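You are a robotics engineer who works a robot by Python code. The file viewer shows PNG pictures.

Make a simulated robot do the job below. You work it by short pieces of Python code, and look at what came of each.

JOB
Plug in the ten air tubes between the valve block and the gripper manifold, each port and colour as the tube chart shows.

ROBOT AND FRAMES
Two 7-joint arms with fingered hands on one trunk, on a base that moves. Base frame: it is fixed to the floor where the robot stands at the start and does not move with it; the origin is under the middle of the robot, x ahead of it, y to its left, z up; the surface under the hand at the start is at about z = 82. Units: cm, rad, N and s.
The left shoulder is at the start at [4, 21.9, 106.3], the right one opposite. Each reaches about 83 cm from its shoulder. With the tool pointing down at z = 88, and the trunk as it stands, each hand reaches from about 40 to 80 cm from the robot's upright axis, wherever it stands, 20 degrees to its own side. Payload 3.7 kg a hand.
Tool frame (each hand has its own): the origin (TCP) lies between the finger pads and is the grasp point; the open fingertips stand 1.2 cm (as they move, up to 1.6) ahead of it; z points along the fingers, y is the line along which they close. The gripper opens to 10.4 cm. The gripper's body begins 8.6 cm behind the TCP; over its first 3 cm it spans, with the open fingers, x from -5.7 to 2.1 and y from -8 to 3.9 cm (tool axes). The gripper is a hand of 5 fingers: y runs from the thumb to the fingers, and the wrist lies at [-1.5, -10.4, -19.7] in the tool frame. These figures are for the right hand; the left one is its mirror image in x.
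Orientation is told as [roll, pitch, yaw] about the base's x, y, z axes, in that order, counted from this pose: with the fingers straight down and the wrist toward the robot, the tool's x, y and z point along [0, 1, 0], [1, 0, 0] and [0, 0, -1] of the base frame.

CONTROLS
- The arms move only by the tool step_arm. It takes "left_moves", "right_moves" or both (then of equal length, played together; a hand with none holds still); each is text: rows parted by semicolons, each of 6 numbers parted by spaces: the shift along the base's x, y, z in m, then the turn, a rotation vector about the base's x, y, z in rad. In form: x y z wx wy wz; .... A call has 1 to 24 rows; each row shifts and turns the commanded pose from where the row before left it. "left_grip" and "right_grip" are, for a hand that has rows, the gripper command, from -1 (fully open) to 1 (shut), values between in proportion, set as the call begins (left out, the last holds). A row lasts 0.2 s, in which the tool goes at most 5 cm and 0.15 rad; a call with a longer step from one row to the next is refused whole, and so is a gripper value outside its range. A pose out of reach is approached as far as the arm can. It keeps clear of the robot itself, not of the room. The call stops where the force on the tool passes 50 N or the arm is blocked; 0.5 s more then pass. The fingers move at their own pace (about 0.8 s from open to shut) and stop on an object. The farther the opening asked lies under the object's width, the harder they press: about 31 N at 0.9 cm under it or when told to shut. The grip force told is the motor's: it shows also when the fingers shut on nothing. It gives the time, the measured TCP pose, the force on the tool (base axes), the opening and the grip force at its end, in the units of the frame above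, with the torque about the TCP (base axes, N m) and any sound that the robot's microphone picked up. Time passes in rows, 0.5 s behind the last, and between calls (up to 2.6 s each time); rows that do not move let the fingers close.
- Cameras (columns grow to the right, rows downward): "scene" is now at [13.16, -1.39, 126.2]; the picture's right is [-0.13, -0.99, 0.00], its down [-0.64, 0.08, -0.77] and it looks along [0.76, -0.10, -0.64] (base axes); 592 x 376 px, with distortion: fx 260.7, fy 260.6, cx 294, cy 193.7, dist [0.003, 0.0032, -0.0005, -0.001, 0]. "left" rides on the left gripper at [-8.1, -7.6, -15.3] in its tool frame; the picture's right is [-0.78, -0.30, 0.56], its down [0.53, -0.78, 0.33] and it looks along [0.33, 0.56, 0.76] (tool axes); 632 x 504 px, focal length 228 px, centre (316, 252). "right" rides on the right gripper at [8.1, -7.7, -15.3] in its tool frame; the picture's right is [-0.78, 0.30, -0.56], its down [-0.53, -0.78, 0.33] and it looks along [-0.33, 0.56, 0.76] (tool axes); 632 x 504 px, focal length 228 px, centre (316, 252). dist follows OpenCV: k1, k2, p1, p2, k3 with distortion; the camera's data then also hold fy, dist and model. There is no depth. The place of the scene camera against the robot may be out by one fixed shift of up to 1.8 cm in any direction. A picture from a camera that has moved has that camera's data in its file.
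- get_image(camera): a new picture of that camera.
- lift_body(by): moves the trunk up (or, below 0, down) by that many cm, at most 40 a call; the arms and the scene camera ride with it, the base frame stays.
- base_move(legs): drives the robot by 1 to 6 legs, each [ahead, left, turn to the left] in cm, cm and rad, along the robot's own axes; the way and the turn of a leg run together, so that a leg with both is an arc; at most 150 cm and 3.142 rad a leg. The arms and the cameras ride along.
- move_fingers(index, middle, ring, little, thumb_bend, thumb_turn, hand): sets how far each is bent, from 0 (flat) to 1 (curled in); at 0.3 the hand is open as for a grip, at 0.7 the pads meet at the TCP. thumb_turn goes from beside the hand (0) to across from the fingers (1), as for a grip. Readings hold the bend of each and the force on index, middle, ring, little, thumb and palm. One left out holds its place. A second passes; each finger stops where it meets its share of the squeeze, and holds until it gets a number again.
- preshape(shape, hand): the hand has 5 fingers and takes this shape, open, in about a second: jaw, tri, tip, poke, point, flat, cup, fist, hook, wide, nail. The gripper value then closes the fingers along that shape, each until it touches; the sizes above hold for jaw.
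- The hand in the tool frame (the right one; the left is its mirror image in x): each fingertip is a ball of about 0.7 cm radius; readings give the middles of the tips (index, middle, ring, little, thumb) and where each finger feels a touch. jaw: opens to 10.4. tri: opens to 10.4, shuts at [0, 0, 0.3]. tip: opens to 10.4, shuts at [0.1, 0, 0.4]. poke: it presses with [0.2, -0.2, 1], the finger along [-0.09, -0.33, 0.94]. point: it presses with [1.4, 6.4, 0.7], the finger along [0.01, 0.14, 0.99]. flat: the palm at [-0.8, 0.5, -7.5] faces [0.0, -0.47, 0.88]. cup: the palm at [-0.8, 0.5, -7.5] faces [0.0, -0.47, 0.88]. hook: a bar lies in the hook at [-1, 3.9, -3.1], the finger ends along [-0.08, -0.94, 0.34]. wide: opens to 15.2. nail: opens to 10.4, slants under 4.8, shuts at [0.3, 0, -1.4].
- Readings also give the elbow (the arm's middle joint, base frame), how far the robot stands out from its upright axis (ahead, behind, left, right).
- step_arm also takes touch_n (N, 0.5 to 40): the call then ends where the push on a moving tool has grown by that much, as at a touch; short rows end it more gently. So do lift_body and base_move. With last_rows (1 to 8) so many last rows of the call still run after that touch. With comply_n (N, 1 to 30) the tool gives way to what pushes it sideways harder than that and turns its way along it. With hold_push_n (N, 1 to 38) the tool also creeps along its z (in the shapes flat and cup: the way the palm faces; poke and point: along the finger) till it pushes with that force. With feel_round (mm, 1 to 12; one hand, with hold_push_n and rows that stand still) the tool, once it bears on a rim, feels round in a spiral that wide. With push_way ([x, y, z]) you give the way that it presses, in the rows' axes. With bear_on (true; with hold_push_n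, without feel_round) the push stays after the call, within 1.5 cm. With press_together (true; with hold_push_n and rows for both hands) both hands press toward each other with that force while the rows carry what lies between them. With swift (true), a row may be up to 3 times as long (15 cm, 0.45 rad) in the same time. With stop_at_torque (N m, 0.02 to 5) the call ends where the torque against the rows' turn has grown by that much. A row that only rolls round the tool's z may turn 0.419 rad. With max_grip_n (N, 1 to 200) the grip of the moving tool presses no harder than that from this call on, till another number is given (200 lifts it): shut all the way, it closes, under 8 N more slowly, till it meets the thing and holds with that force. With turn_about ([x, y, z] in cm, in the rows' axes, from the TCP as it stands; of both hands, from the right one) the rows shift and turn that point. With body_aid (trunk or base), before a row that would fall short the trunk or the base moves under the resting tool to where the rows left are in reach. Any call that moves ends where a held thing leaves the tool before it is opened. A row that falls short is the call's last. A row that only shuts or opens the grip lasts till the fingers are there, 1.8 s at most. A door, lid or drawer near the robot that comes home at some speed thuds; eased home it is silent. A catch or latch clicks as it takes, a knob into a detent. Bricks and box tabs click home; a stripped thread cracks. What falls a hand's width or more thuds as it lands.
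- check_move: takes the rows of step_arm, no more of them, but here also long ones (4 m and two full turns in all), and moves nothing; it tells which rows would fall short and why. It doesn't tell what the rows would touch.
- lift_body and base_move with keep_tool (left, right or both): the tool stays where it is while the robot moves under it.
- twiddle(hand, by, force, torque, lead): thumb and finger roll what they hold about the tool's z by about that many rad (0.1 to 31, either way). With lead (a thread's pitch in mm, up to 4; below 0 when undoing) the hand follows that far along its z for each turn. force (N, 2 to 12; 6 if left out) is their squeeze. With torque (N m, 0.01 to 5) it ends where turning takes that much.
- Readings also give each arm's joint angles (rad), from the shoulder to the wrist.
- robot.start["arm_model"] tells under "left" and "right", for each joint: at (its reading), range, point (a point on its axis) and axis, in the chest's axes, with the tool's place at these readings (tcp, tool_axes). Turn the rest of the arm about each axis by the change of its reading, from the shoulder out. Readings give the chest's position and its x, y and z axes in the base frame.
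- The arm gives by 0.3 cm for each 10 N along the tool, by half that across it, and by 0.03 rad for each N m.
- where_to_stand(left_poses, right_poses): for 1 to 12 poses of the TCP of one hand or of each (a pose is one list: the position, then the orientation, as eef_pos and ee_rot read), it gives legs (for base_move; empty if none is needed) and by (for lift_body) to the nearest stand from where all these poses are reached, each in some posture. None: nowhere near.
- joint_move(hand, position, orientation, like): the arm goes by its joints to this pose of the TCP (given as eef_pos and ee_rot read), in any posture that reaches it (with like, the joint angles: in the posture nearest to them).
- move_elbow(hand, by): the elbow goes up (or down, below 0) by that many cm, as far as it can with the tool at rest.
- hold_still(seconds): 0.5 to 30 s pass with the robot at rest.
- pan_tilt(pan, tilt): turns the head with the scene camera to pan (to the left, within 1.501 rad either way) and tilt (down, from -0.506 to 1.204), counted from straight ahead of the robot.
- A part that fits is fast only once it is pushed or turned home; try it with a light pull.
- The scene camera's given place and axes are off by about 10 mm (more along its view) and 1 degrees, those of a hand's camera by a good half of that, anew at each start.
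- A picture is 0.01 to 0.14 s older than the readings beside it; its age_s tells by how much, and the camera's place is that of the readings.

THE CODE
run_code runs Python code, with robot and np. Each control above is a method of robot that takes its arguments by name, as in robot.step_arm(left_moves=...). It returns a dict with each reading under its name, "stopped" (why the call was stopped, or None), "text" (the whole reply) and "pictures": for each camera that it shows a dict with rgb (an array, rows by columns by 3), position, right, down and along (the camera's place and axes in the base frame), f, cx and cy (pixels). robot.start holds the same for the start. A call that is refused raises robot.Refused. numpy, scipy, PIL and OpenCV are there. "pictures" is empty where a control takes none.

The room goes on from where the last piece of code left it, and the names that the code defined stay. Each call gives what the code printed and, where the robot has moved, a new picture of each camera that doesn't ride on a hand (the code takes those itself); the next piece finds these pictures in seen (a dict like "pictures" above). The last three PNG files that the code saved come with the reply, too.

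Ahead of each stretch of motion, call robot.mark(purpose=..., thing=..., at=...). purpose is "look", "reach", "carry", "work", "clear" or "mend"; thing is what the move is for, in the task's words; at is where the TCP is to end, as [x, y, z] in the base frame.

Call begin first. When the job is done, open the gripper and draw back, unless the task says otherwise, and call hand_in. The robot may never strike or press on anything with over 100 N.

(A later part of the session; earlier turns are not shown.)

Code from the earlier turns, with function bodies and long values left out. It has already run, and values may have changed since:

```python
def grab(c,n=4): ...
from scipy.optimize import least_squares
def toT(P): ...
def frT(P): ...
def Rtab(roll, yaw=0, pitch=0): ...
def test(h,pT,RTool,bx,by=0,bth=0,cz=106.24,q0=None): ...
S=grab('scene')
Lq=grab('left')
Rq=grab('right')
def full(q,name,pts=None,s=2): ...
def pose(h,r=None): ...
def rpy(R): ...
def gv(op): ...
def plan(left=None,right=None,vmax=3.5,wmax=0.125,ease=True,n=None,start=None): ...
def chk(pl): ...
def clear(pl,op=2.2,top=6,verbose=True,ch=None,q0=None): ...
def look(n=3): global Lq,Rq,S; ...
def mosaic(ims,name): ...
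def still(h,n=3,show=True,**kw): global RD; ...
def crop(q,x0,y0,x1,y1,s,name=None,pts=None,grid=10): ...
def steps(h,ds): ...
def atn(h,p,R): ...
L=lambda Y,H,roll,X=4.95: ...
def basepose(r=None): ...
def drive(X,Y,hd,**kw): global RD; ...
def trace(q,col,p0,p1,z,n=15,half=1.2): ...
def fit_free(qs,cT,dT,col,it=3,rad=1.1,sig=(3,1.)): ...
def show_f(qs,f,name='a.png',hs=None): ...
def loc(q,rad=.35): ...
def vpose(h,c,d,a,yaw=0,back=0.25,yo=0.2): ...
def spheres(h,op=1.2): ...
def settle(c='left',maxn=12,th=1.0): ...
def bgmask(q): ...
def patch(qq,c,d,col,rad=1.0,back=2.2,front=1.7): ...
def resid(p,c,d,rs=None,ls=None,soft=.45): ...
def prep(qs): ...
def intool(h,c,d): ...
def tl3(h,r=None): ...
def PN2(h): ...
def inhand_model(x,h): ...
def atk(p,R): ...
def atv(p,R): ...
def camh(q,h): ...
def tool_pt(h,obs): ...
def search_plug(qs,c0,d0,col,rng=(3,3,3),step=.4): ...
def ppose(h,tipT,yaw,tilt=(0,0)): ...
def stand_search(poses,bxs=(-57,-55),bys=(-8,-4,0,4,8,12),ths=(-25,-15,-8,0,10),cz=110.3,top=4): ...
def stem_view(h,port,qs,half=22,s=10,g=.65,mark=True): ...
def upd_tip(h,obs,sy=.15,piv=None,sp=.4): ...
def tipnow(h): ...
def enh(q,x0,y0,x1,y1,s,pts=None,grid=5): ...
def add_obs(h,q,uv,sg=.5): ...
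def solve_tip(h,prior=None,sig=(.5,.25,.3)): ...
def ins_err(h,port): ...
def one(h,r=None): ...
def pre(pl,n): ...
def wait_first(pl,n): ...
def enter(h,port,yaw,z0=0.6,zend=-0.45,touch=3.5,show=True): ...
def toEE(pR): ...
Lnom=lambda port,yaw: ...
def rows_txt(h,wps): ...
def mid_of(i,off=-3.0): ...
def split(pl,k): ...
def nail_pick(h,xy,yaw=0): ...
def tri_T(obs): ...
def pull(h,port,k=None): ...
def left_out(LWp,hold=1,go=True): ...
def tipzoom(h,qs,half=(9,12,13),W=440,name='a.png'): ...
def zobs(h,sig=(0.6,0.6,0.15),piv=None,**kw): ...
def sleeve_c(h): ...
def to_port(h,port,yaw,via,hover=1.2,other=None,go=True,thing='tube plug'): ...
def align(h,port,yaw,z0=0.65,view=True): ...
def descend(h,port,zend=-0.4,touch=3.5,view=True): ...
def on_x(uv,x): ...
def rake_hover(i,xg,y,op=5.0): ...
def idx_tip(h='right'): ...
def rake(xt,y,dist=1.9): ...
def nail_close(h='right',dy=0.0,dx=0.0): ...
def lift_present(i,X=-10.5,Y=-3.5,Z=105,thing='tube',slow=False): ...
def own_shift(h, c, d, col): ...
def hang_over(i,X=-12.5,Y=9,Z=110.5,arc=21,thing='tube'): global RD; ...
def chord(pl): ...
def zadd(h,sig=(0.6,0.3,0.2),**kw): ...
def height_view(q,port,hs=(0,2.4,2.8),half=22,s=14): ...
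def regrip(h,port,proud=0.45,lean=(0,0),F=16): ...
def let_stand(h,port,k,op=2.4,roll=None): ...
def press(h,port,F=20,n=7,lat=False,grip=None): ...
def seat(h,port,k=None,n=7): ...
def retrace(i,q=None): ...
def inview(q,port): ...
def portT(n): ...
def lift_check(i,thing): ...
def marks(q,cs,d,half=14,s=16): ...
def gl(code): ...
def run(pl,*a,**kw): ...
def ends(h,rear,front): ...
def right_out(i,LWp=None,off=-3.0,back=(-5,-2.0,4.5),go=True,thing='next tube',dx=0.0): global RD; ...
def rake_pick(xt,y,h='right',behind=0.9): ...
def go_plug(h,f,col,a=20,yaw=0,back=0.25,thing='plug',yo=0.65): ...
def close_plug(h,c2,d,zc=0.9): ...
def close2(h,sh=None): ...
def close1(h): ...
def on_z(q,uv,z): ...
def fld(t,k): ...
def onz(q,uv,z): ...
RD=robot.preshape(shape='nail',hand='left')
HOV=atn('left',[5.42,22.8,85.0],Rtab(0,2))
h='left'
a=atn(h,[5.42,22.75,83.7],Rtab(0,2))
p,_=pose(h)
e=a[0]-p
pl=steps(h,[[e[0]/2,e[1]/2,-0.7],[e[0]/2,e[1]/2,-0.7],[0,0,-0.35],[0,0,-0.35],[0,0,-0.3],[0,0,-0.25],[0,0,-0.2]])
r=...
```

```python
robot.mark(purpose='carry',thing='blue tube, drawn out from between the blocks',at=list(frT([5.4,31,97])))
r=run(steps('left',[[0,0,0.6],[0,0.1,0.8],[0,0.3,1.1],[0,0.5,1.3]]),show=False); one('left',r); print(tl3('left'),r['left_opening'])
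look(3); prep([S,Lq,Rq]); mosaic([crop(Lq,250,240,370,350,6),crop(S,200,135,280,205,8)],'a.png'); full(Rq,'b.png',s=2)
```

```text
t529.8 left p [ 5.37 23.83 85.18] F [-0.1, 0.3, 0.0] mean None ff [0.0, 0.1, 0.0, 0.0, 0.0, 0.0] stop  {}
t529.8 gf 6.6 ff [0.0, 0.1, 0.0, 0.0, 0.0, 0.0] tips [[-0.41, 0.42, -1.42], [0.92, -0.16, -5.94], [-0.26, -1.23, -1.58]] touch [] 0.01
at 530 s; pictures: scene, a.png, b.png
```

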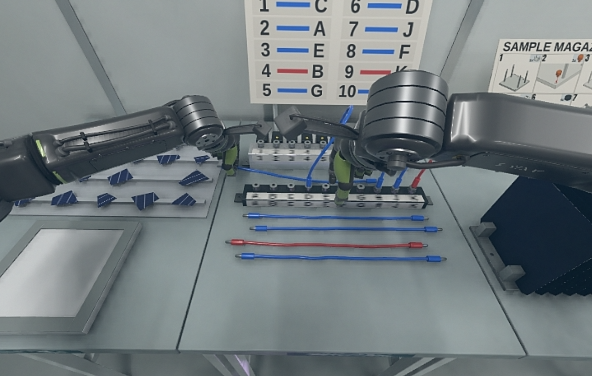

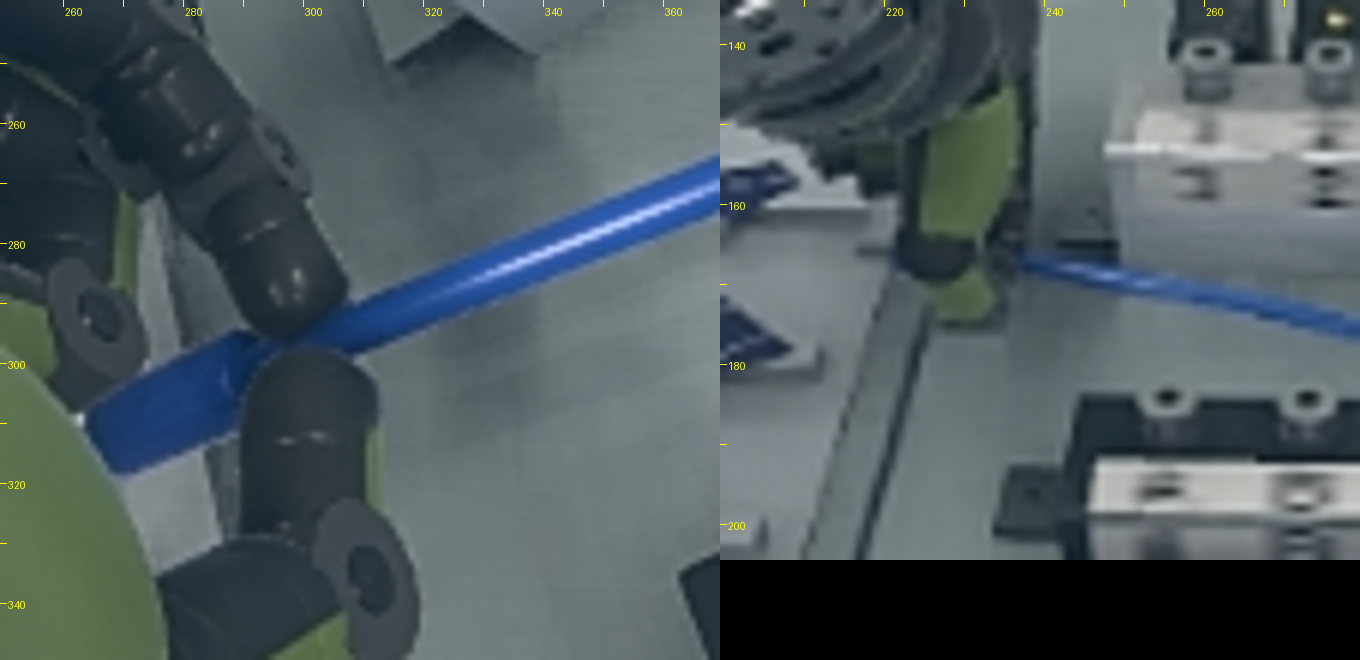

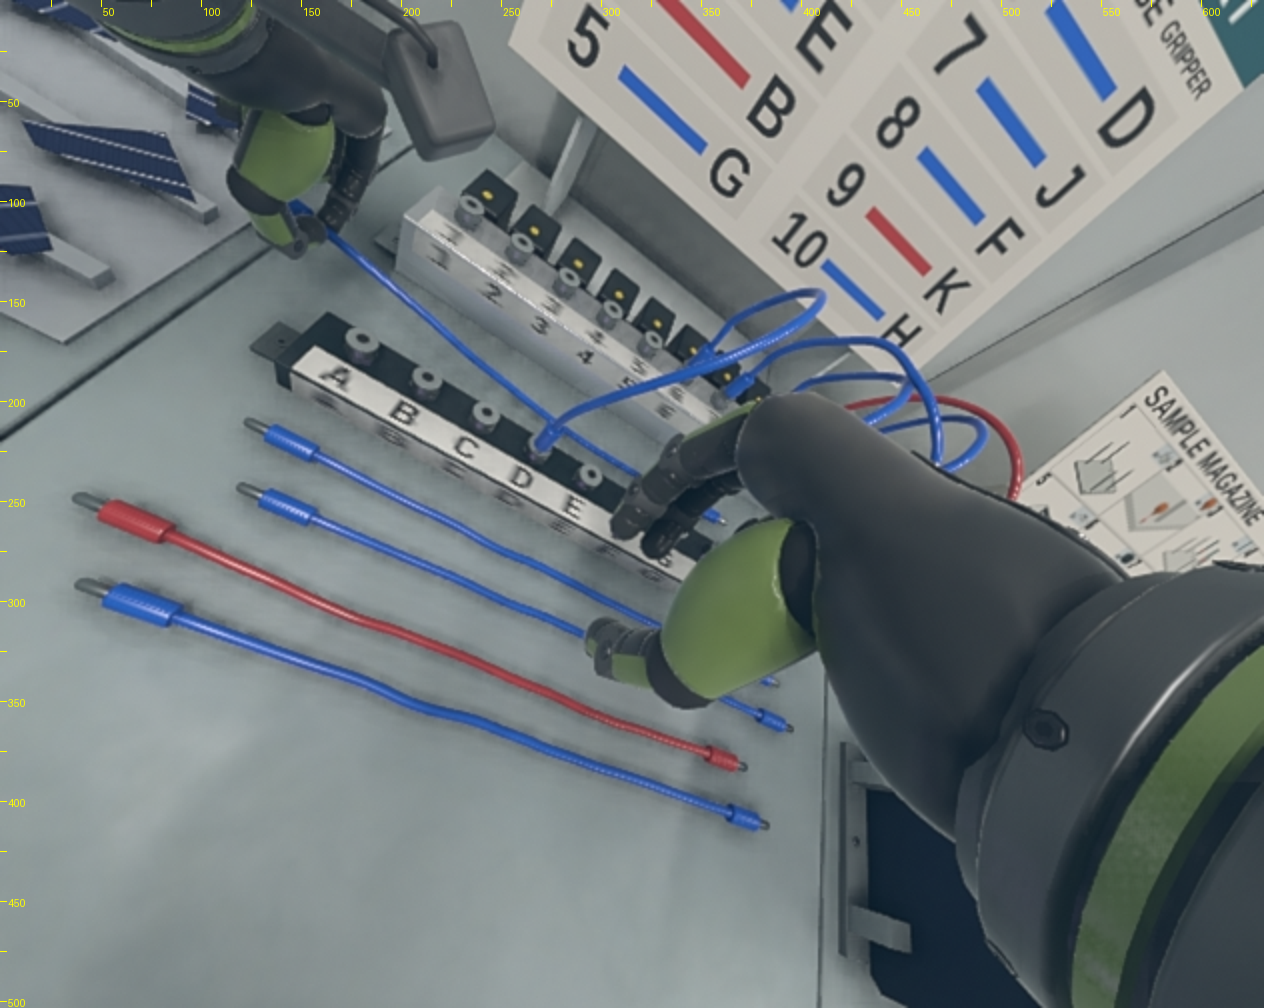

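```python
from scipy.optimize import minimize
def elast(L,th0,k,mp,n=40,Lp=3.7):
    # tube length L from clamp to sleeve rear, clamp slope th0 (rad above horizontal), k=w/EI, mp=plug weight in cm of tube
    ds=L/n
    def pts(th):
        x=np.r_[0,np.cumsum(np.cos(th)*ds)];z=np.r_[0,np.cumsum(np.sin(th)*ds)];return x,z
    def E(th):
        x,z=pts(th); d=np.diff(np.r_[th0,th]); d[0]*=np.sqrt(2)
        return 0.5*np.sum(d**2)/ds+k*(np.sum((z[1:]+z[:-1])/2)*ds+mp*(z[-1]+1.5*np.sin(th[-1])))
    o=minimize(E,np.linspace(th0,-1.2,n),method='L-BFGS-B'); x,z=pts(o.x); t=o.x[-1]
    return np.array([x[-1]+1.2*np.cos(t),z[-1]+1.2*np.sin(t),np.degrees(t)]),x,z
def res(p):
    k,mp=np.exp(p[:2])
    a=elast(19.3,np.radians(p[2]),k,mp,n=16)[0]-[15,-11.5,-56]
    b=elast(32.6,np.radians(p[3]),k,mp,n=20)[0]-[15.7,-21,-80]
    return np.r_[a/[1,1,3],b/[1,1,3],(p[2]+5)/8,(p[3]-65)/8]
o=least_squares(res,[np.log(4e-4),np.log(10),-5,65],diff_step=1e-2); EK,EM=np.exp(o.x[:2]); print(EK,EM,o.x[2:],o.fun)
for th in (0,-10,-25,-40,-55): print(th,elast(32,np.radians(th),EK,EM)[0])
for roll in (0,15,30):
  for yaw in (0,-15):
    for P_ in ([5,24,110],[5,24,122],[-12,16,122]):
        ps=atn('left',P_,Rtab(roll,yaw)); q,e,mg,pts=test('left',ps[0],ps[1],-55.9,9.4,-4.9,110.1,q0=RD['left_joint angles']); print(roll,yaw,P_,'mg %.2f e %.1f'%(mg,e),np.round(q,1))
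```

```text
0.0006833268782658143 4.730458498398797 [ 4.76 68.26] [ 0.04 -1.14  0.23  0.72 -0.71  0.36  1.22  0.41]
0 [ 11.31 -28.92 -84.04]
-10 [ 10.23 -29.8  -84.79]
-25 [  8.49 -30.93 -85.86]
-40 [  6.65 -31.85 -86.84]
-55 [  4.71 -32.53 -87.81]
0 0 [5, 24, 110] mg 0.59 e 0.0 [ 2.   0.7 -1.6  1.4  1.4 -1.4  0.9]
0 0 [5, 24, 122] mg 0.48 e 0.0 [ 2.2  0.5 -1.6  1.1  1.5 -1.5  0.7]
0 0 [-12, 16, 122] mg 0.38 e 0.0 [ 2.4  0.6 -1.7  1.7  1.7 -1.6  1.2]
0 -15 [5, 24, 110] mg 0.66 e 0.0 [ 1.9  0.7 -1.5  1.4  1.4 -1.3  0.6]
0 -15 [5, 24, 122] mg 0.52 e 0.0 [ 2.1  0.5 -1.5  1.1  1.6 -1.5  0.4]
0 -15 [-12, 16, 122] mg 0.45 e 0.0 [ 2.4  0.6 -1.6  1.7  1.8 -1.6  1. ]
15 0 [5, 24, 110] mg 0.50 e 0.0 [ 2.   0.5 -1.7  1.4  1.3 -1.5  0.8]
15 0 [5, 24, 122] mg 0.41 e 0.0 [ 2.2  0.4 -1.7  1.   1.5 -1.6  0.6]
15 0 [-12, 16, 122] mg 0.30 e 0.0 [ 2.5  0.4 -1.8  1.6  1.8 -1.7  1.1]
15 -15 [5, 24, 110] mg 0.59 e 0.0 [ 2.   0.6 -1.6  1.4  1.3 -1.4  0.6]
15 -15 [5, 24, 122] mg 0.49 e 0.0 [ 2.2  0.5 -1.6  1.1  1.5 -1.5  0.3]
15 -15 [-12, 16, 122] mg 0.37 e 0.0 [ 2.5  0.5 -1.7  1.7  1.7 -1.6  0.9]
30 0 [5, 24, 110] mg 0.41 e 0.0 [ 2.1  0.4 -1.9  1.4  1.2 -1.6  0.8]
30 0 [5, 24, 122] mg 0.35 e 0.0 [ 2.3  0.3 -1.8  1.   1.4 -1.7  0.5]
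30 0 [-12, 16, 122] mg 0.24 e 0.0 [ 2.6  0.3 -1.9  1.6  1.8 -1.8  1. ]
30 -15 [5, 24, 110] mg 0.51 e 0.0 [ 2.   0.5 -1.7  1.5  1.2 -1.5  0.6]
30 -15 [5, 24, 122] mg 0.45 e 0.0 [ 2.2  0.4 -1.7  1.2  1.3 -1.6  0.3]
30 -15 [-12, 16, 122] mg 0.31 e 0.0 [ 2.5  0.4 -1.8  1.7  1.7 -1.7  0.8]
at 530 s; pictures: none, as the robot has not moved
```

```python
robot.mark(purpose='look',thing='space above the bench',at=list(RD['left_eef_pos']))
print(RD['head pan, tilt'])
RD=robot.pan_tilt(pan=0.098,tilt=0.1)
qU=grab('scene',2); full(qU,'a.png',s=2); print(qU['position'],qU['along'])
```

```text
[0.098, 0.798]
[ 26.51  10.48 137.43] [ 0.98  0.15 -0.1 ]
at 531 s; pictures: scene, a.png
```

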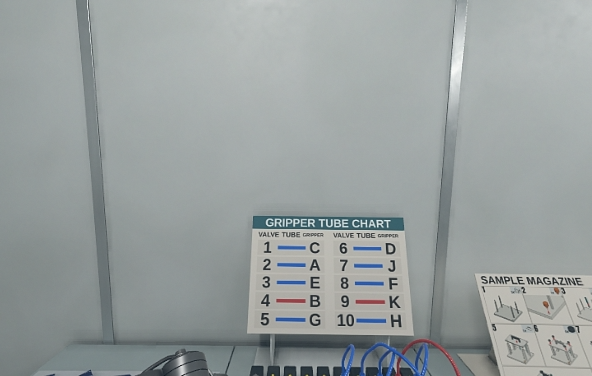

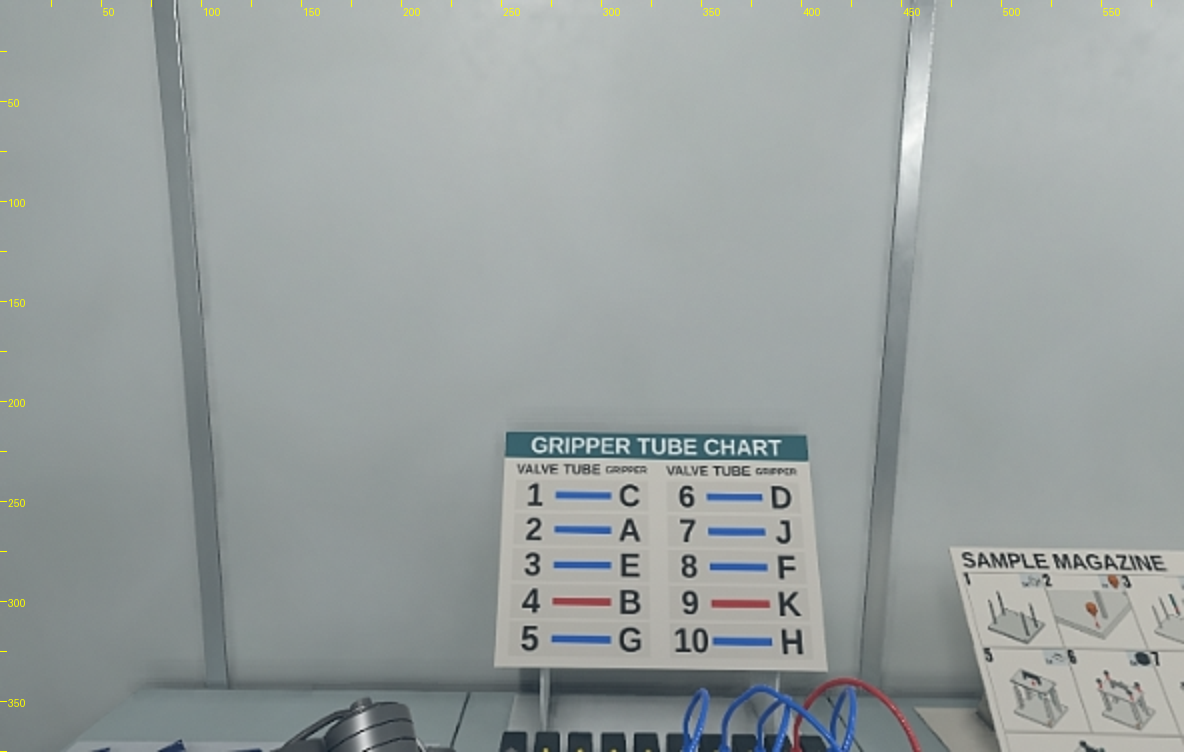

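```python
RD=robot.pan_tilt(pan=0.098,tilt=0.798)
A1=atk([5.3,24.0,105],Rtab(22,0))
robot.mark(purpose='carry',thing='blue tube, drawn out from between the blocks',at=list(frT(atk([-12,15,123],Rtab(25,-3))[0])))
pl=plan(left=[atk([5.35,24.2,94],Rtab(10,1)),A1],vmax=2.2); o=clear(pl,op=0.5,top=3); print(chk(pl))
r=run(pl,show=False); one('left',r); print(tl3('left'),r['left_opening'])
look(3); prep([S,Lq,Rq]); crop(Lq,250,240,370,350,6,'a.png'); full(S,'b.png',s=2)
```

```text
rows 11 [((2.4, 'idip', 0), ('l', 'valve')), ((2.7, 'tip2', 0), ('l', 'man')), ((3.8, 'tip2', 0), ('l', 'table'))] LR (9.0, 'cam/imcp', 5) {'left': array([0.  , 0.47]), 'right': array([0.  , 0.47])}
(11, 'every row is in reach')
t535.4 left p [  5.8   24.12 103.99] F [0.4, 0.0, -0.9] mean None ff [0.0, 0.0, 0.0, 0.0, 0.0, 0.1] stop  {}
t535.4 gf 7.3 ff [0.0, 0.0, 0.0, 0.0, 0.0, 0.1] tips [[-0.41, 0.42, -1.42], [0.92, -0.16, -5.94], [-0.26, -1.23, -1.58]] touch [] 0.01
at 535 s; pictures: scene, a.png, b.png
```

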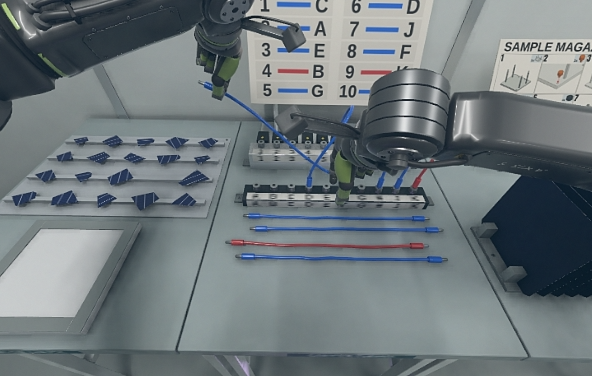

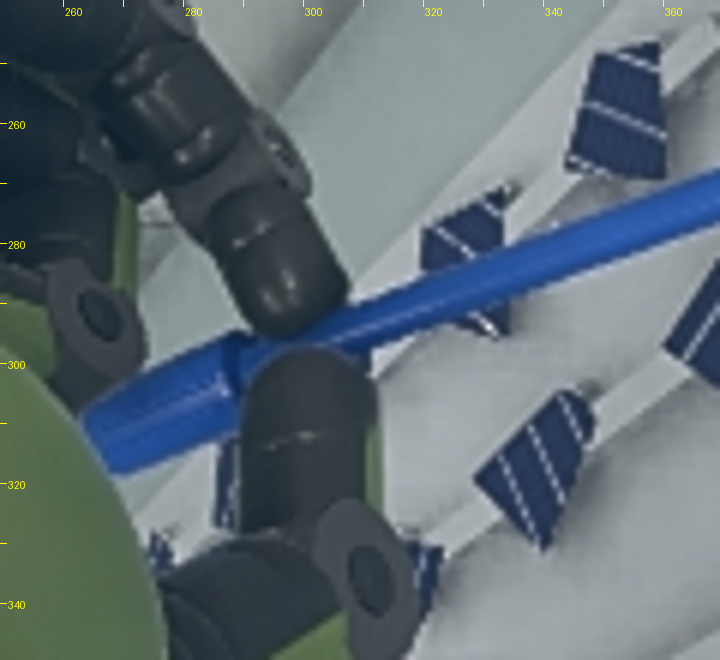

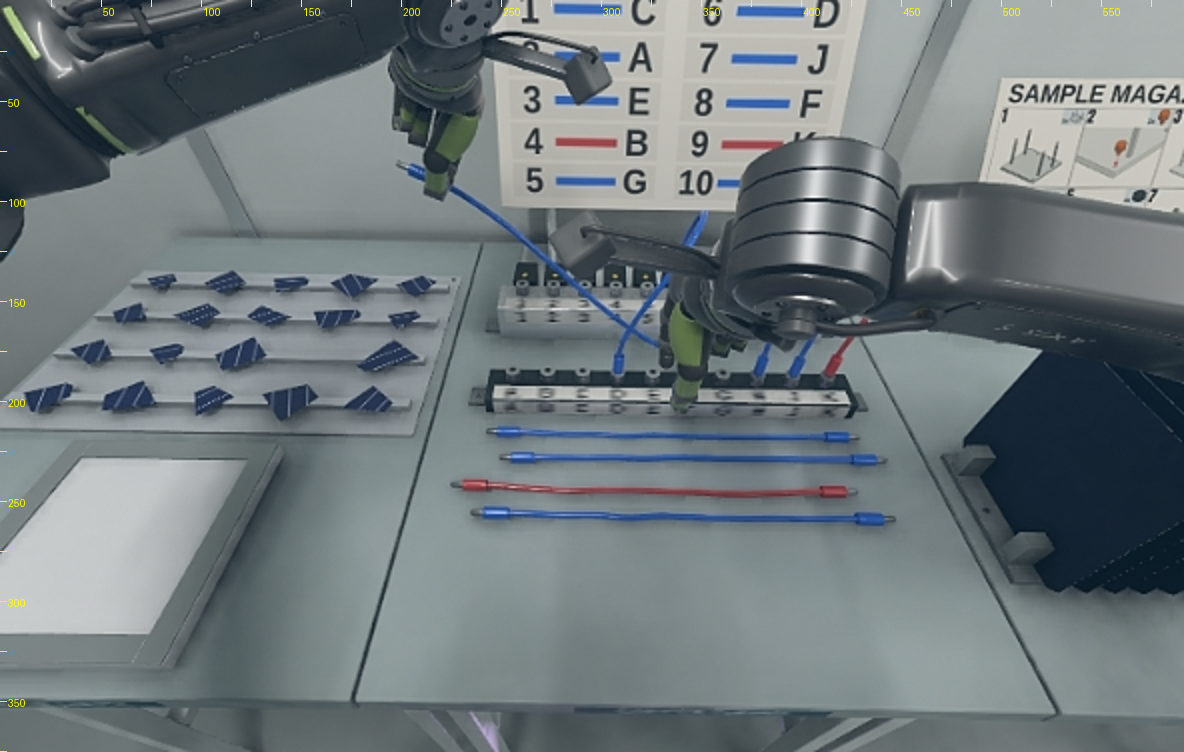

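```python
print(RD['right_shape'],RD['right_opening'])
A2=atk([5.2,24.0,123],Rtab(25,0))
pl=plan(left=[atk([5.3,24.3,115],Rtab(25,0)),A2],vmax=2.0); o=clear(pl,op=0.5,top=2); print(chk(pl))
r=run(pl,show=False,hold=1); one('left',r)
settle('right'); look(3); prep([S,Lq,Rq]); full(S,'b.png',s=2)
o=search_plug([S,Lq,Rq],np.array([5.2,16,92.]),np.array([0,-.1,-1]),'b',rng=(3,4,3)); print(o)
f=fit_free([S,Lq,Rq],o[0],np.array([0,-.1,-1]),'b'); print(f); show_f([S,Lq,Rq],f,'a.png')
```

```text
tri 3.48
rows 11 [((9.0, 'itip', 0), ('l', 'table')), ((10.7, 'cam/palm', 0), 'LR')] LR (10.7, 'cam/palm', 0) {'left': array([0.  , 0.36]), 'right': array([0.  , 0.48])}
(11, 'every row is in reach')
t538.2 left p [  5.54  24.05 121.89] F [0.1, -0.6, -0.4] mean None ff [0.0, 0.1, 0.0, 0.0, 0.0, 0.0] stop  {}
(array([ 3.4, 13.6, 91.4]), np.float64(6.429230458684192))
(array([ 3.71, 13.76, 91.54]), array([-0.07, -0.12, -0.99]), 0.09918724809012762)
at 547 s; pictures: scene, b.png, a.png
```

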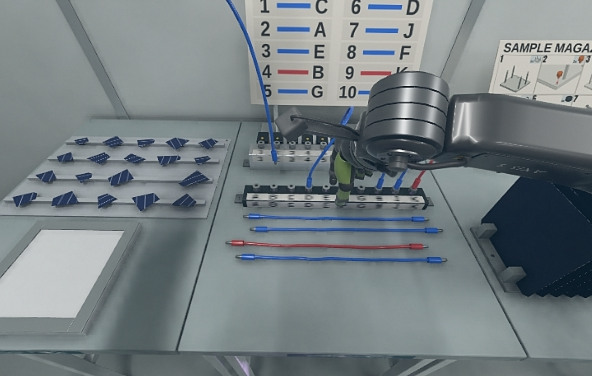

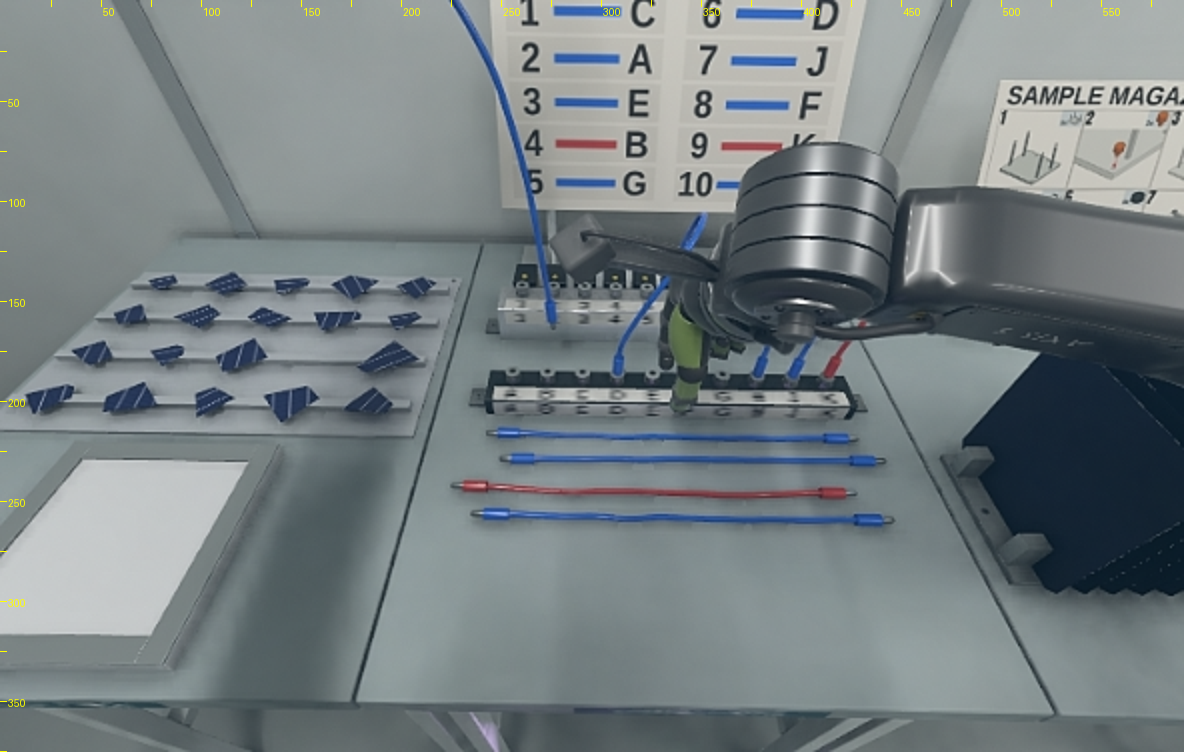

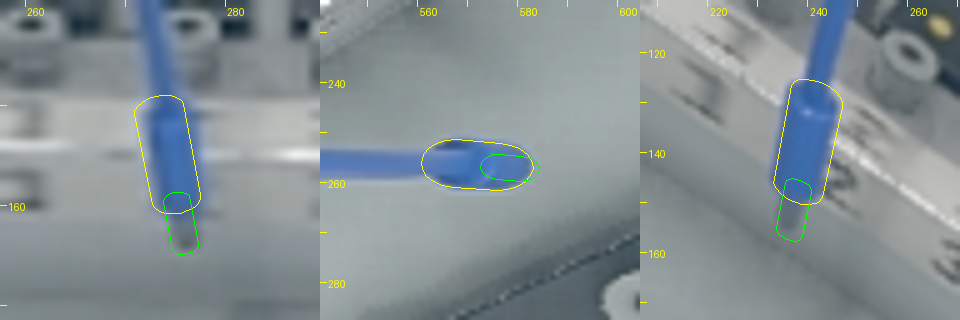

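```python
A3=atk([-10.3,19.5,123],Rtab(25,0))
RW_=(np.array([-11.6,2.6,92.6]),Rtab(12))
pl=plan(left=[atk([-3,22.3,123.3],Rtab(25,0)),A3],right=[RW_],n=11); o=clear(pl,op=4,top=2); print(chk(pl))
r=run(pl,show=False,hold=2,right_grip=gv(4.6)); one('left',r)
print(settle('right')); look(3); prep([S,Lq,Rq])
d0=np.array([-.05,-.12,-1])
o=search_plug([S,Lq,Rq],np.array([-11.8,9.3,91.5]),d0,'b',rng=(3,3,2)); print(o)
f=fit_free([S,Lq,Rq],o[0],d0,'b'); print(f); show_f([S,Lq,Rq],f,'a.png')
mosaic([marks(S,[f[0]],f[1],14,16),marks(Rq,[f[0]],f[1],22,10),marks(Lq,[f[0]],f[1],16,14)],'b.png')
```

```text
rows 11 [((8.7, 'mdip', 11), ('r', 'man')), ((9.0, 'itip', 0), ('l', 'table'))] LR (15.2, 'tip2/cam', 11) {'left': array([0.  , 0.26]), 'right': array([0.  , 0.41])}
(11, 'every row is in reach')
t550.9 left p [ -9.87  19.76 121.91] F [0.3, 0.2, -0.5] mean [-0.13, 0.03, -0.39] ff [0.0, 0.0, 0.0, 0.0, 0.0, 0.0] stop  {}
(4, 4.559999942779541)
(array([-11.6,   9.5,  91.9]), np.float64(5.4426079035138555))
(array([-11.33,   9.76,  91.81]), array([-0.1 , -0.12, -0.99]), 0.0730340852438299)
at 552 s; pictures: scene, a.png, b.png
```

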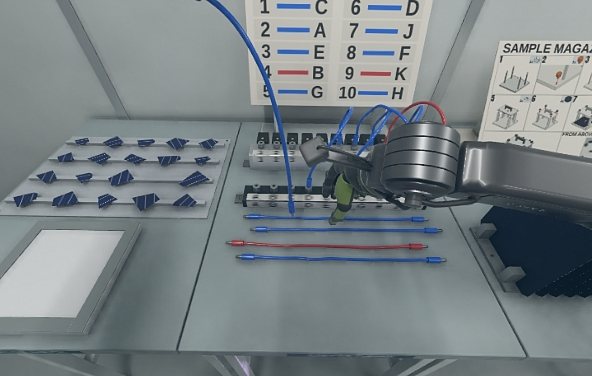

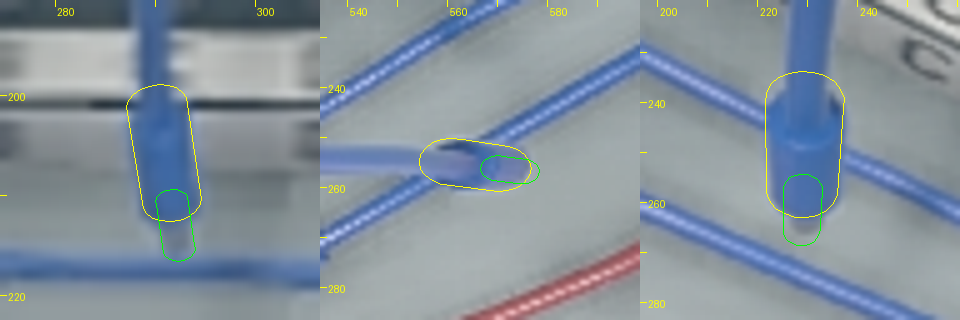

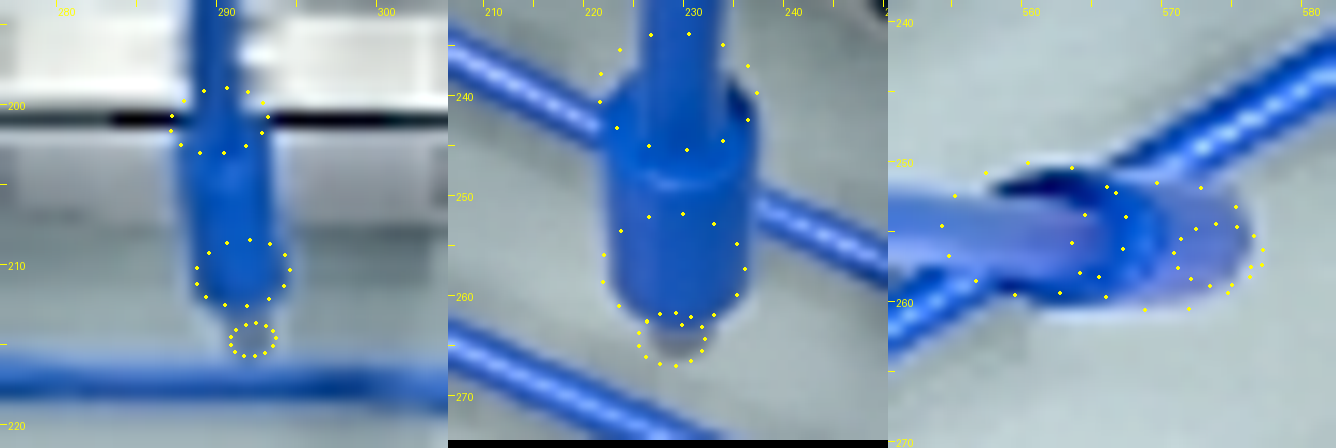

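```python
c_,d_=ends('right',[(S,(290.3,202.6)),(Rq,(229.3,243.0)),(Lq,(563.8,255.4))],[(S,(291.6,211.2)),(Rq,(229.2,257.8)),(Lq,(571,255.9))])
print(c_,d_)
d_=np.array([-0.05,-0.11,-1]); d_/=np.linalg.norm(d_)
gp=vpose('right',c_,d_,20,yaw=-3,back=0.5,yo=0.65); print(gp[0],rpy(gp[1]))
```

```text
[0.3 0.2 0.6] [0.2 0.4 0.6] len 2.31
centre [7.1  0.26 2.39] dir [-0.3  -0.03  0.95]; axis at z=.35: [7.75 0.33], -2.14 from centre; a=17.7
[-11.39   9.72  91.59] [-0.03 -0.1  -0.99]
[-12.     9.72  92.45] [13.58  2.5  -3.28]
at 552 s; pictures: none, as the robot has not moved
```

```python
f=(c_,d_,0)
c2,d2=go_plug('right',f,'b',a=21,yaw=-3,back=0.5,thing='hanging plug of the blue tube')
```

```text
[-12.     9.8   92.47] [14.58  2.5  -3.28]
rows 5 [((5.3, 'elbow', 0), ('r', 'stack')), ((8.1, 'mdip', 3), ('r', 'table')), ((8.4, 'mdip', 2), ('r', 'man'))] LR (11.5, 'tip2/cam', 5) {'left': array([0.  , 0.25]), 'right': array([0. , 0.4])}
t553.7 right p [-11.97   9.97  92.45] F [0.1, -0.4, 0.4] mean None ff [0.1, 0.0, 0.0, 0.0, 0.1, 0.1] stop  {}
own cam shift px 0.2 2.2 score 1.01 tool [-0.07 -0.18 -0.03]
centre [-0.49  0.45  0.73] dir [-0.35 -0.    0.94]; axis at z=.35: [-0.34  0.45], -0.41 from centre; a=20.5
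at 554 s; pictures: scene, a.png
```

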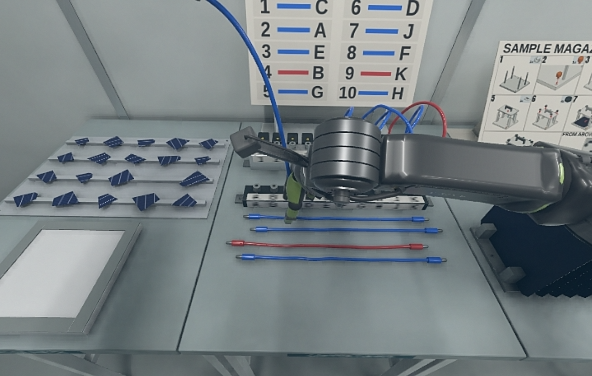

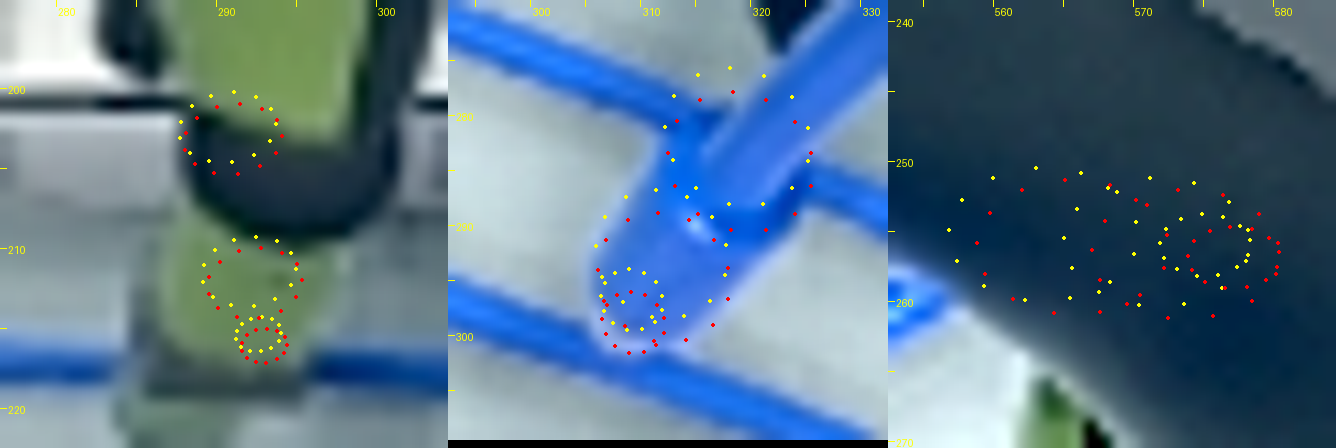

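```python
def nudge(h,c2,d,ax_t=(0.14,0.38),zc=0.87,gain=0.8):
    sg=1 if h=='left' else -1
    p,R=pose(h); ct=R.T@(c2-p); dt=R.T@d
    ax=ct+dt*(0.35-ct[2])/dt[2]
    sh=np.array([ax[0]-sg*ax_t[0],ax[1]-ax_t[1],0])+dt*(ct[2]-zc)/dt[2]
    print('shift',sh)
    if np.linalg.norm(sh/[0.15,0.3,0.17])>1: run(steps(h,[R@sh*gain]),show=False)
    print(intool(h,c2,d))
nudge('right',c2,d2)
close1('right')
```

```text
shift [-0.15  0.07 -0.14]
centre [-0.46  0.45  0.89] dir [-0.35 -0.    0.94]; axis at z=.35: [-0.25  0.45], -0.58 from centre; a=20.6
t556.5 gf 9.4 ff [5.8, 7.1, 0.1, 0.0, 9.4, 0.1] tips [[0.95, 0.85, 0.38], [-0.87, 0.58, 0.41], [0.18, -1.01, 0.33]] touch [[0.59, 0.5, 0.28], [-0.48, 0.28, 0.67], [0.08, -0.42, 0.39]]
sleeve at [0.1  0.16 0.45]
scene x0,y0 280 209 s 24 offX 0 pred [288.5 218.1] -> picture [216. 230.]
left x0,y0 559 250 s 15 offX 432 pred [572.8 264.2] -> picture [647. 220.]
right x0,y0 276 279 s 10 offX 852 pred [298.1 300.6] -> picture [1078.  221.]
at 560 s; pictures: scene, a.png
```

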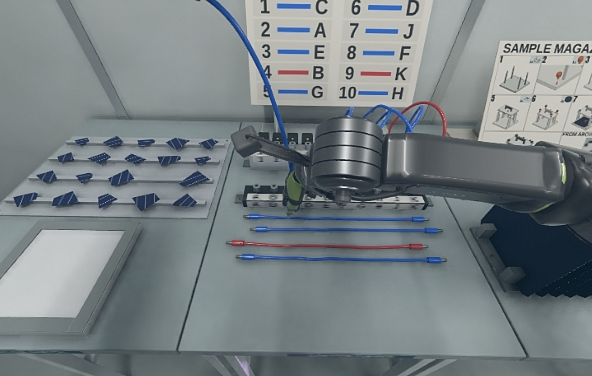

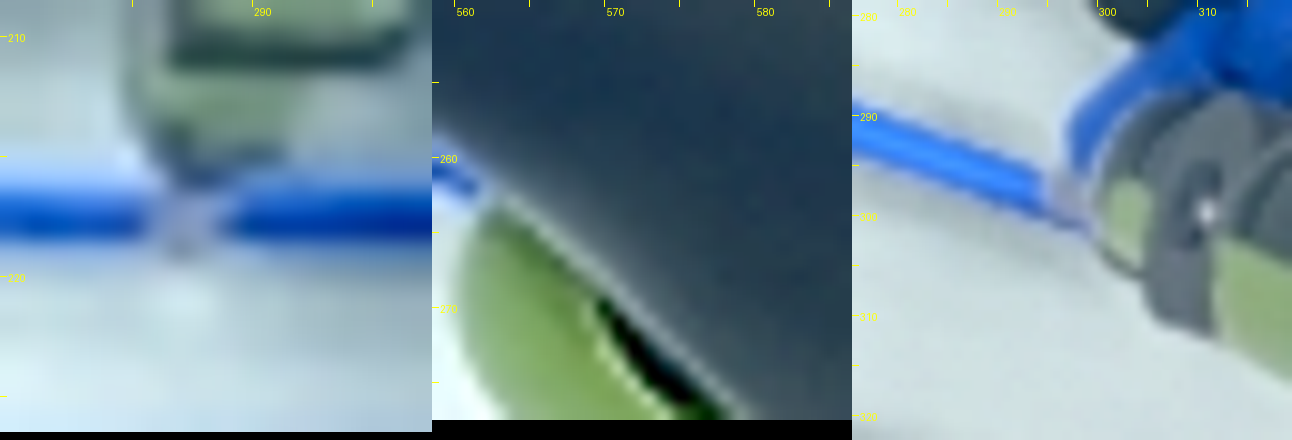

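```python
RD=robot.move_fingers(ring=1.0,hand='right'); print(tl3('right'))
look(3); prep([S,Lq,Rq]); tipzoom('right',[S,Rq],half=(9,14,16))
RUP=(np.array([-13,0.5,110.5]),Rtab(-11,0))
LF=atk([-12.2,19.7,95.3],Rtab(-52,0))
pl=plan(right=[(np.array([-12.4,5,101.5]),Rtab(3,-1)),RUP],left=[atk([-11.2,25,114],Rtab(-12,0)),LF],vmax=3.0)
o=clear(pl,op=1,top=3); print(chk(pl)); print(chord(pl))
```

```text
t563.8 gf 9.7 ff [8.0, 5.1, 0.0, 0.1, 6.2, 0.0] tips [[1.02, 1.06, 0.48], [-0.82, 0.1, 0.29], [-0.04, -0.6, 0.18]] touch [[0.65, 0.8, 0.42], [-0.39, 0.33, 0.37], [0.12, -0.01, 0.3]]
scene x0,y0 280 209 s 24 offX 0 pred [288.5 218.1] -> picture [216. 231.]
right x0,y0 282 285 s 13 offX 432 pred [298.1 300.6] -> picture [647. 210.]
rows 14 [((7.1, 'elbow', 0), ('r', 'stack')), ((7.9, 'cam/cam', 9), 'LR'), ((9.0, 'itip', 0), ('l', 'table'))] LR (7.9, 'cam/cam', 9) {'left': array([0.  , 0.21]), 'right': array([0.  , 0.49])}
(14, 'every row is in reach')
[30. 30. 29. 27. 26. 25. 24. 23. 22. 22. 22. 23. 24. 26. 26.]
at 570 s; pictures: scene, a.png
```

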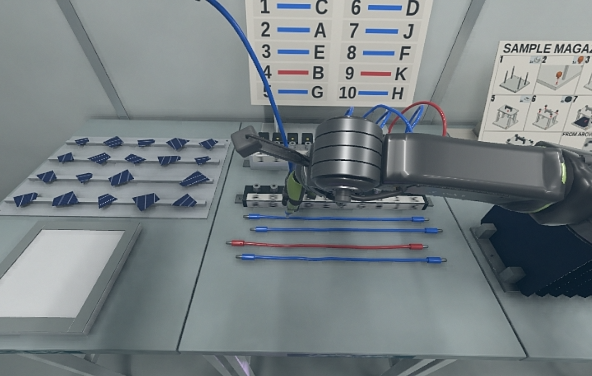

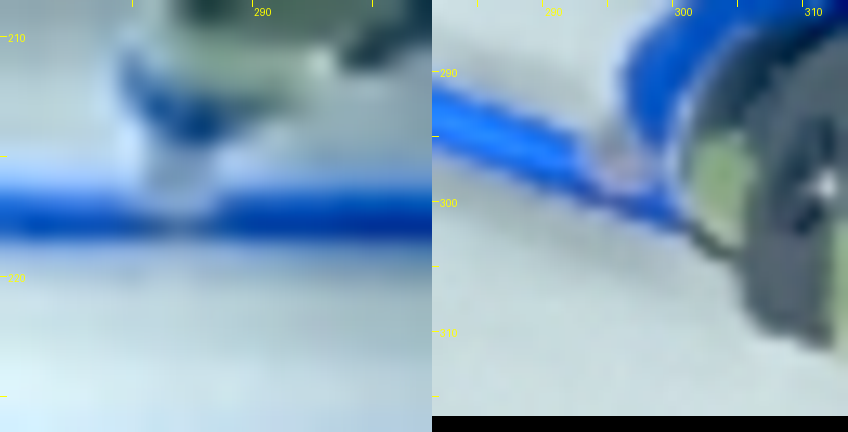

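```python
robot.mark(purpose='carry',thing='blue tube, hung from the right hand',at=list(frT(RUP[0])))
r=run(pl,show=False); print(tl3('right')); one('left',r)
look(3); prep([S,Lq,Rq]); full(S,'b.png',s=2); crop(Lq,200,190,420,400,4,'a.png')
```

```text
t574.2 gf 10.6 ff [8.6, 5.7, 0.0, 0.0, 6.4, 0.1] tips [[1.02, 1.06, 0.48], [-0.92, 0.22, 0.35], [0.01, -0.46, 0.17]] touch [[0.71, 0.8, 0.44], [-0.38, 0.4, 0.49], [0.12, -0.02, 0.07]]
t574.2 left p [-11.91  18.81  95.14] F [-0.4, -0.1, -0.1] mean None ff [0.1, 0.1, 0.0, 0.0, 0.0, 0.0] stop  {}
at 574 s; pictures: scene, b.png, a.png
```

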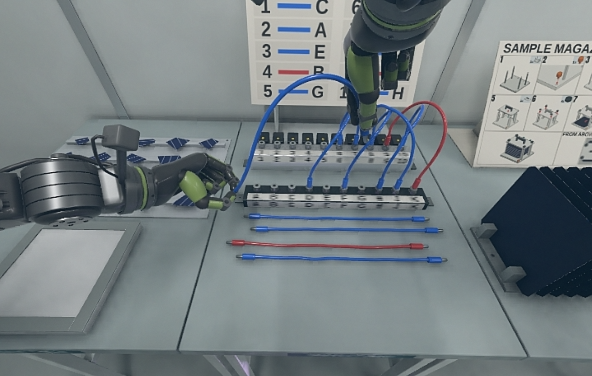

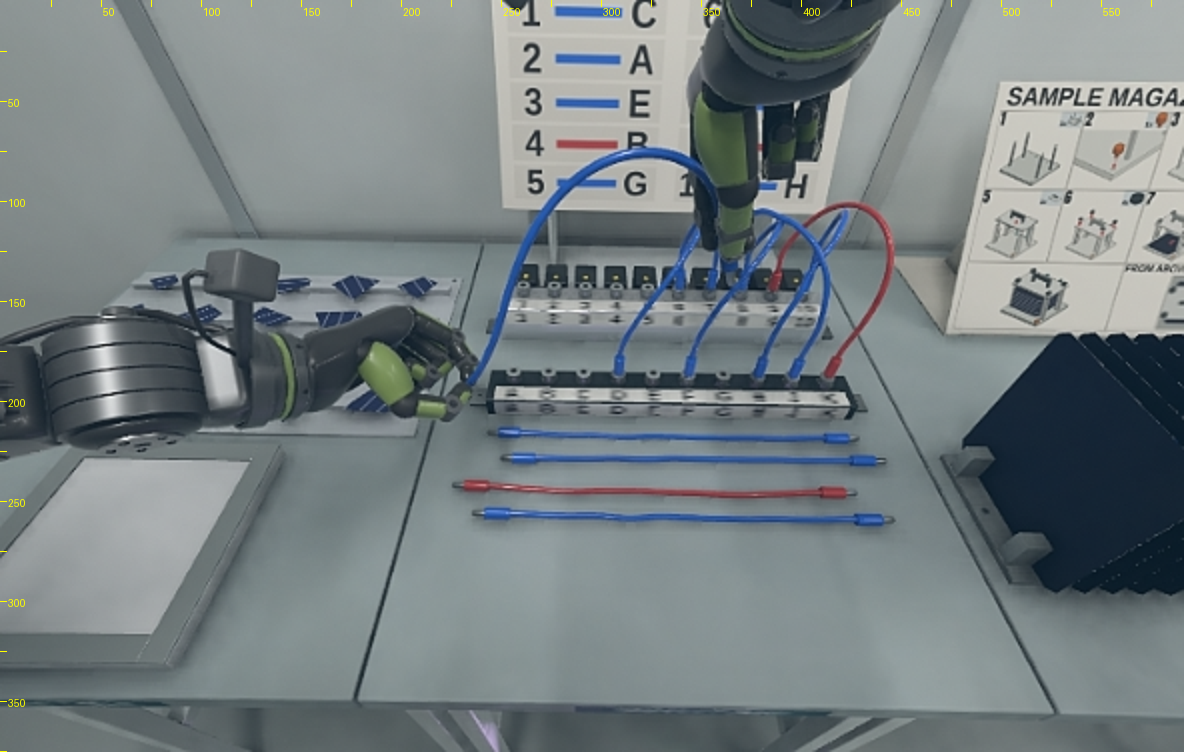

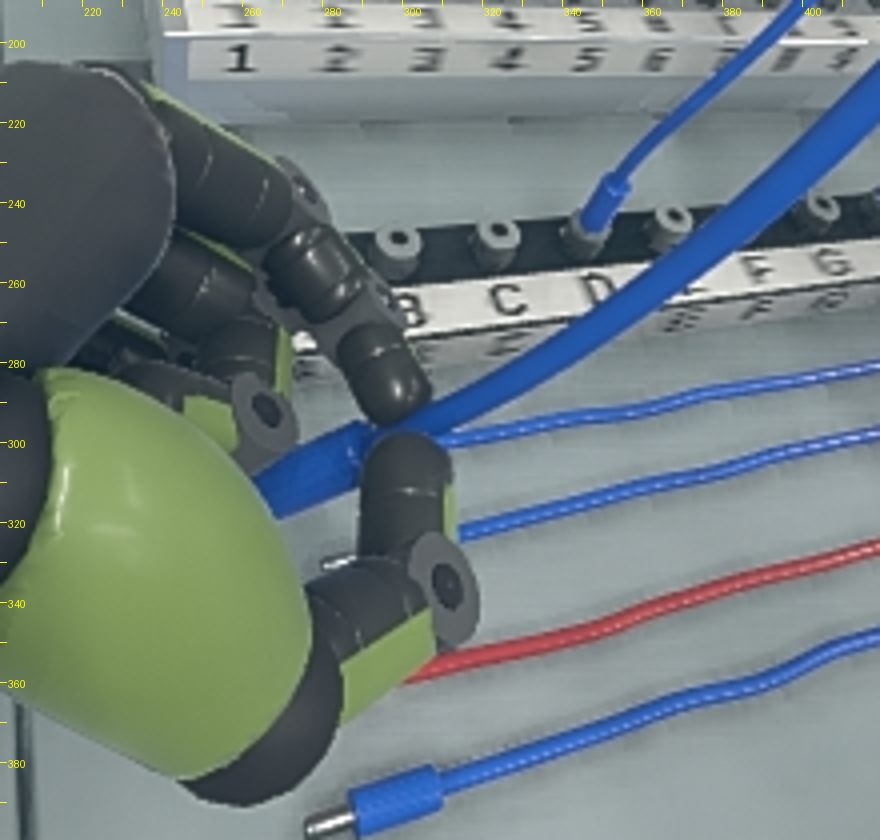

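```python
p,R=pose('left')
LW_=(np.array([-12,23.2,92.8]),Rtab(-12))
robot.mark(purpose='reach',thing='left plug of the blue tube',at=list(frT(LW_[0])))
pl=plan(left=[(p-R[:,2]*2.2+[0,0.8,-0.3],Rtab(-46)),LW_],vmax=3.5); o=clear(pl,op=5,top=2); print(chk(pl))
r=run(wait_first(pl,2),show=False,left_grip=gv(5.0))
RD=robot.preshape(shape='tri',hand='left')
print(settle('left')); look(3); prep([S,Lq,Rq]); print(tl3('right'))
c0=np.array([-12,16.5,89.5]); d0=np.array([0,0.18,-0.98])
o=search_plug([S,Lq,Rq],c0,d0,'b',rng=(5,3,2)); print(o)
f=fit_free([S,Lq,Rq],o[0],d0,'b'); print(f)
mosaic([marks(S,[f[0]],f[1],14,16),marks(Lq,[f[0]],f[1],22,10),marks(Rq,[f[0]],f[1],16,14)],'a.png')
tipzoom('right',[S,Lq,Rq],half=(14,14,18),name='b.png')
```

```text
rows 8 [((9.0, 'itip', 0), ('l', 'table')), ((10.3, 'lpip', 0), ('l', 'solar'))] LR (10.5, 'cam/cam', 6) {'left': array([0.  , 0.19]), 'right': array([0.  , 0.43])}
(8, 'every row is in reach')
(12, 18.8799991607666)
t578.4 gf 10.7 ff [9.1, 6.4, 0.0, 0.1, 6.5, 0.1] tips [[1.02, 1.06, 0.48], [-0.92, 0.22, 0.35], [0.12, -0.45, 0.19]] touch [[0.67, 0.93, 0.4], [-0.44, 0.33, 0.52], [0.09, 0.08, 0.36]]
(array([-7. , 16.3, 89.1]), np.float64(7.236969419958907))
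(array([-6.97, 16.17, 89.6 ]), array([-0.08,  0.18, -0.98]), 0.07783811854948847)
scene x0,y0 354 127 s 15 offX 0 pred [367.6 140.7] -> picture [212. 212.]
left out of view [ 3879.94 -2819.35]
right x0,y0 280 282 s 12 offX 420 pred [297.8 299.6] -> picture [639. 217.]
at 587 s; pictures: scene, a.png, b.png
```

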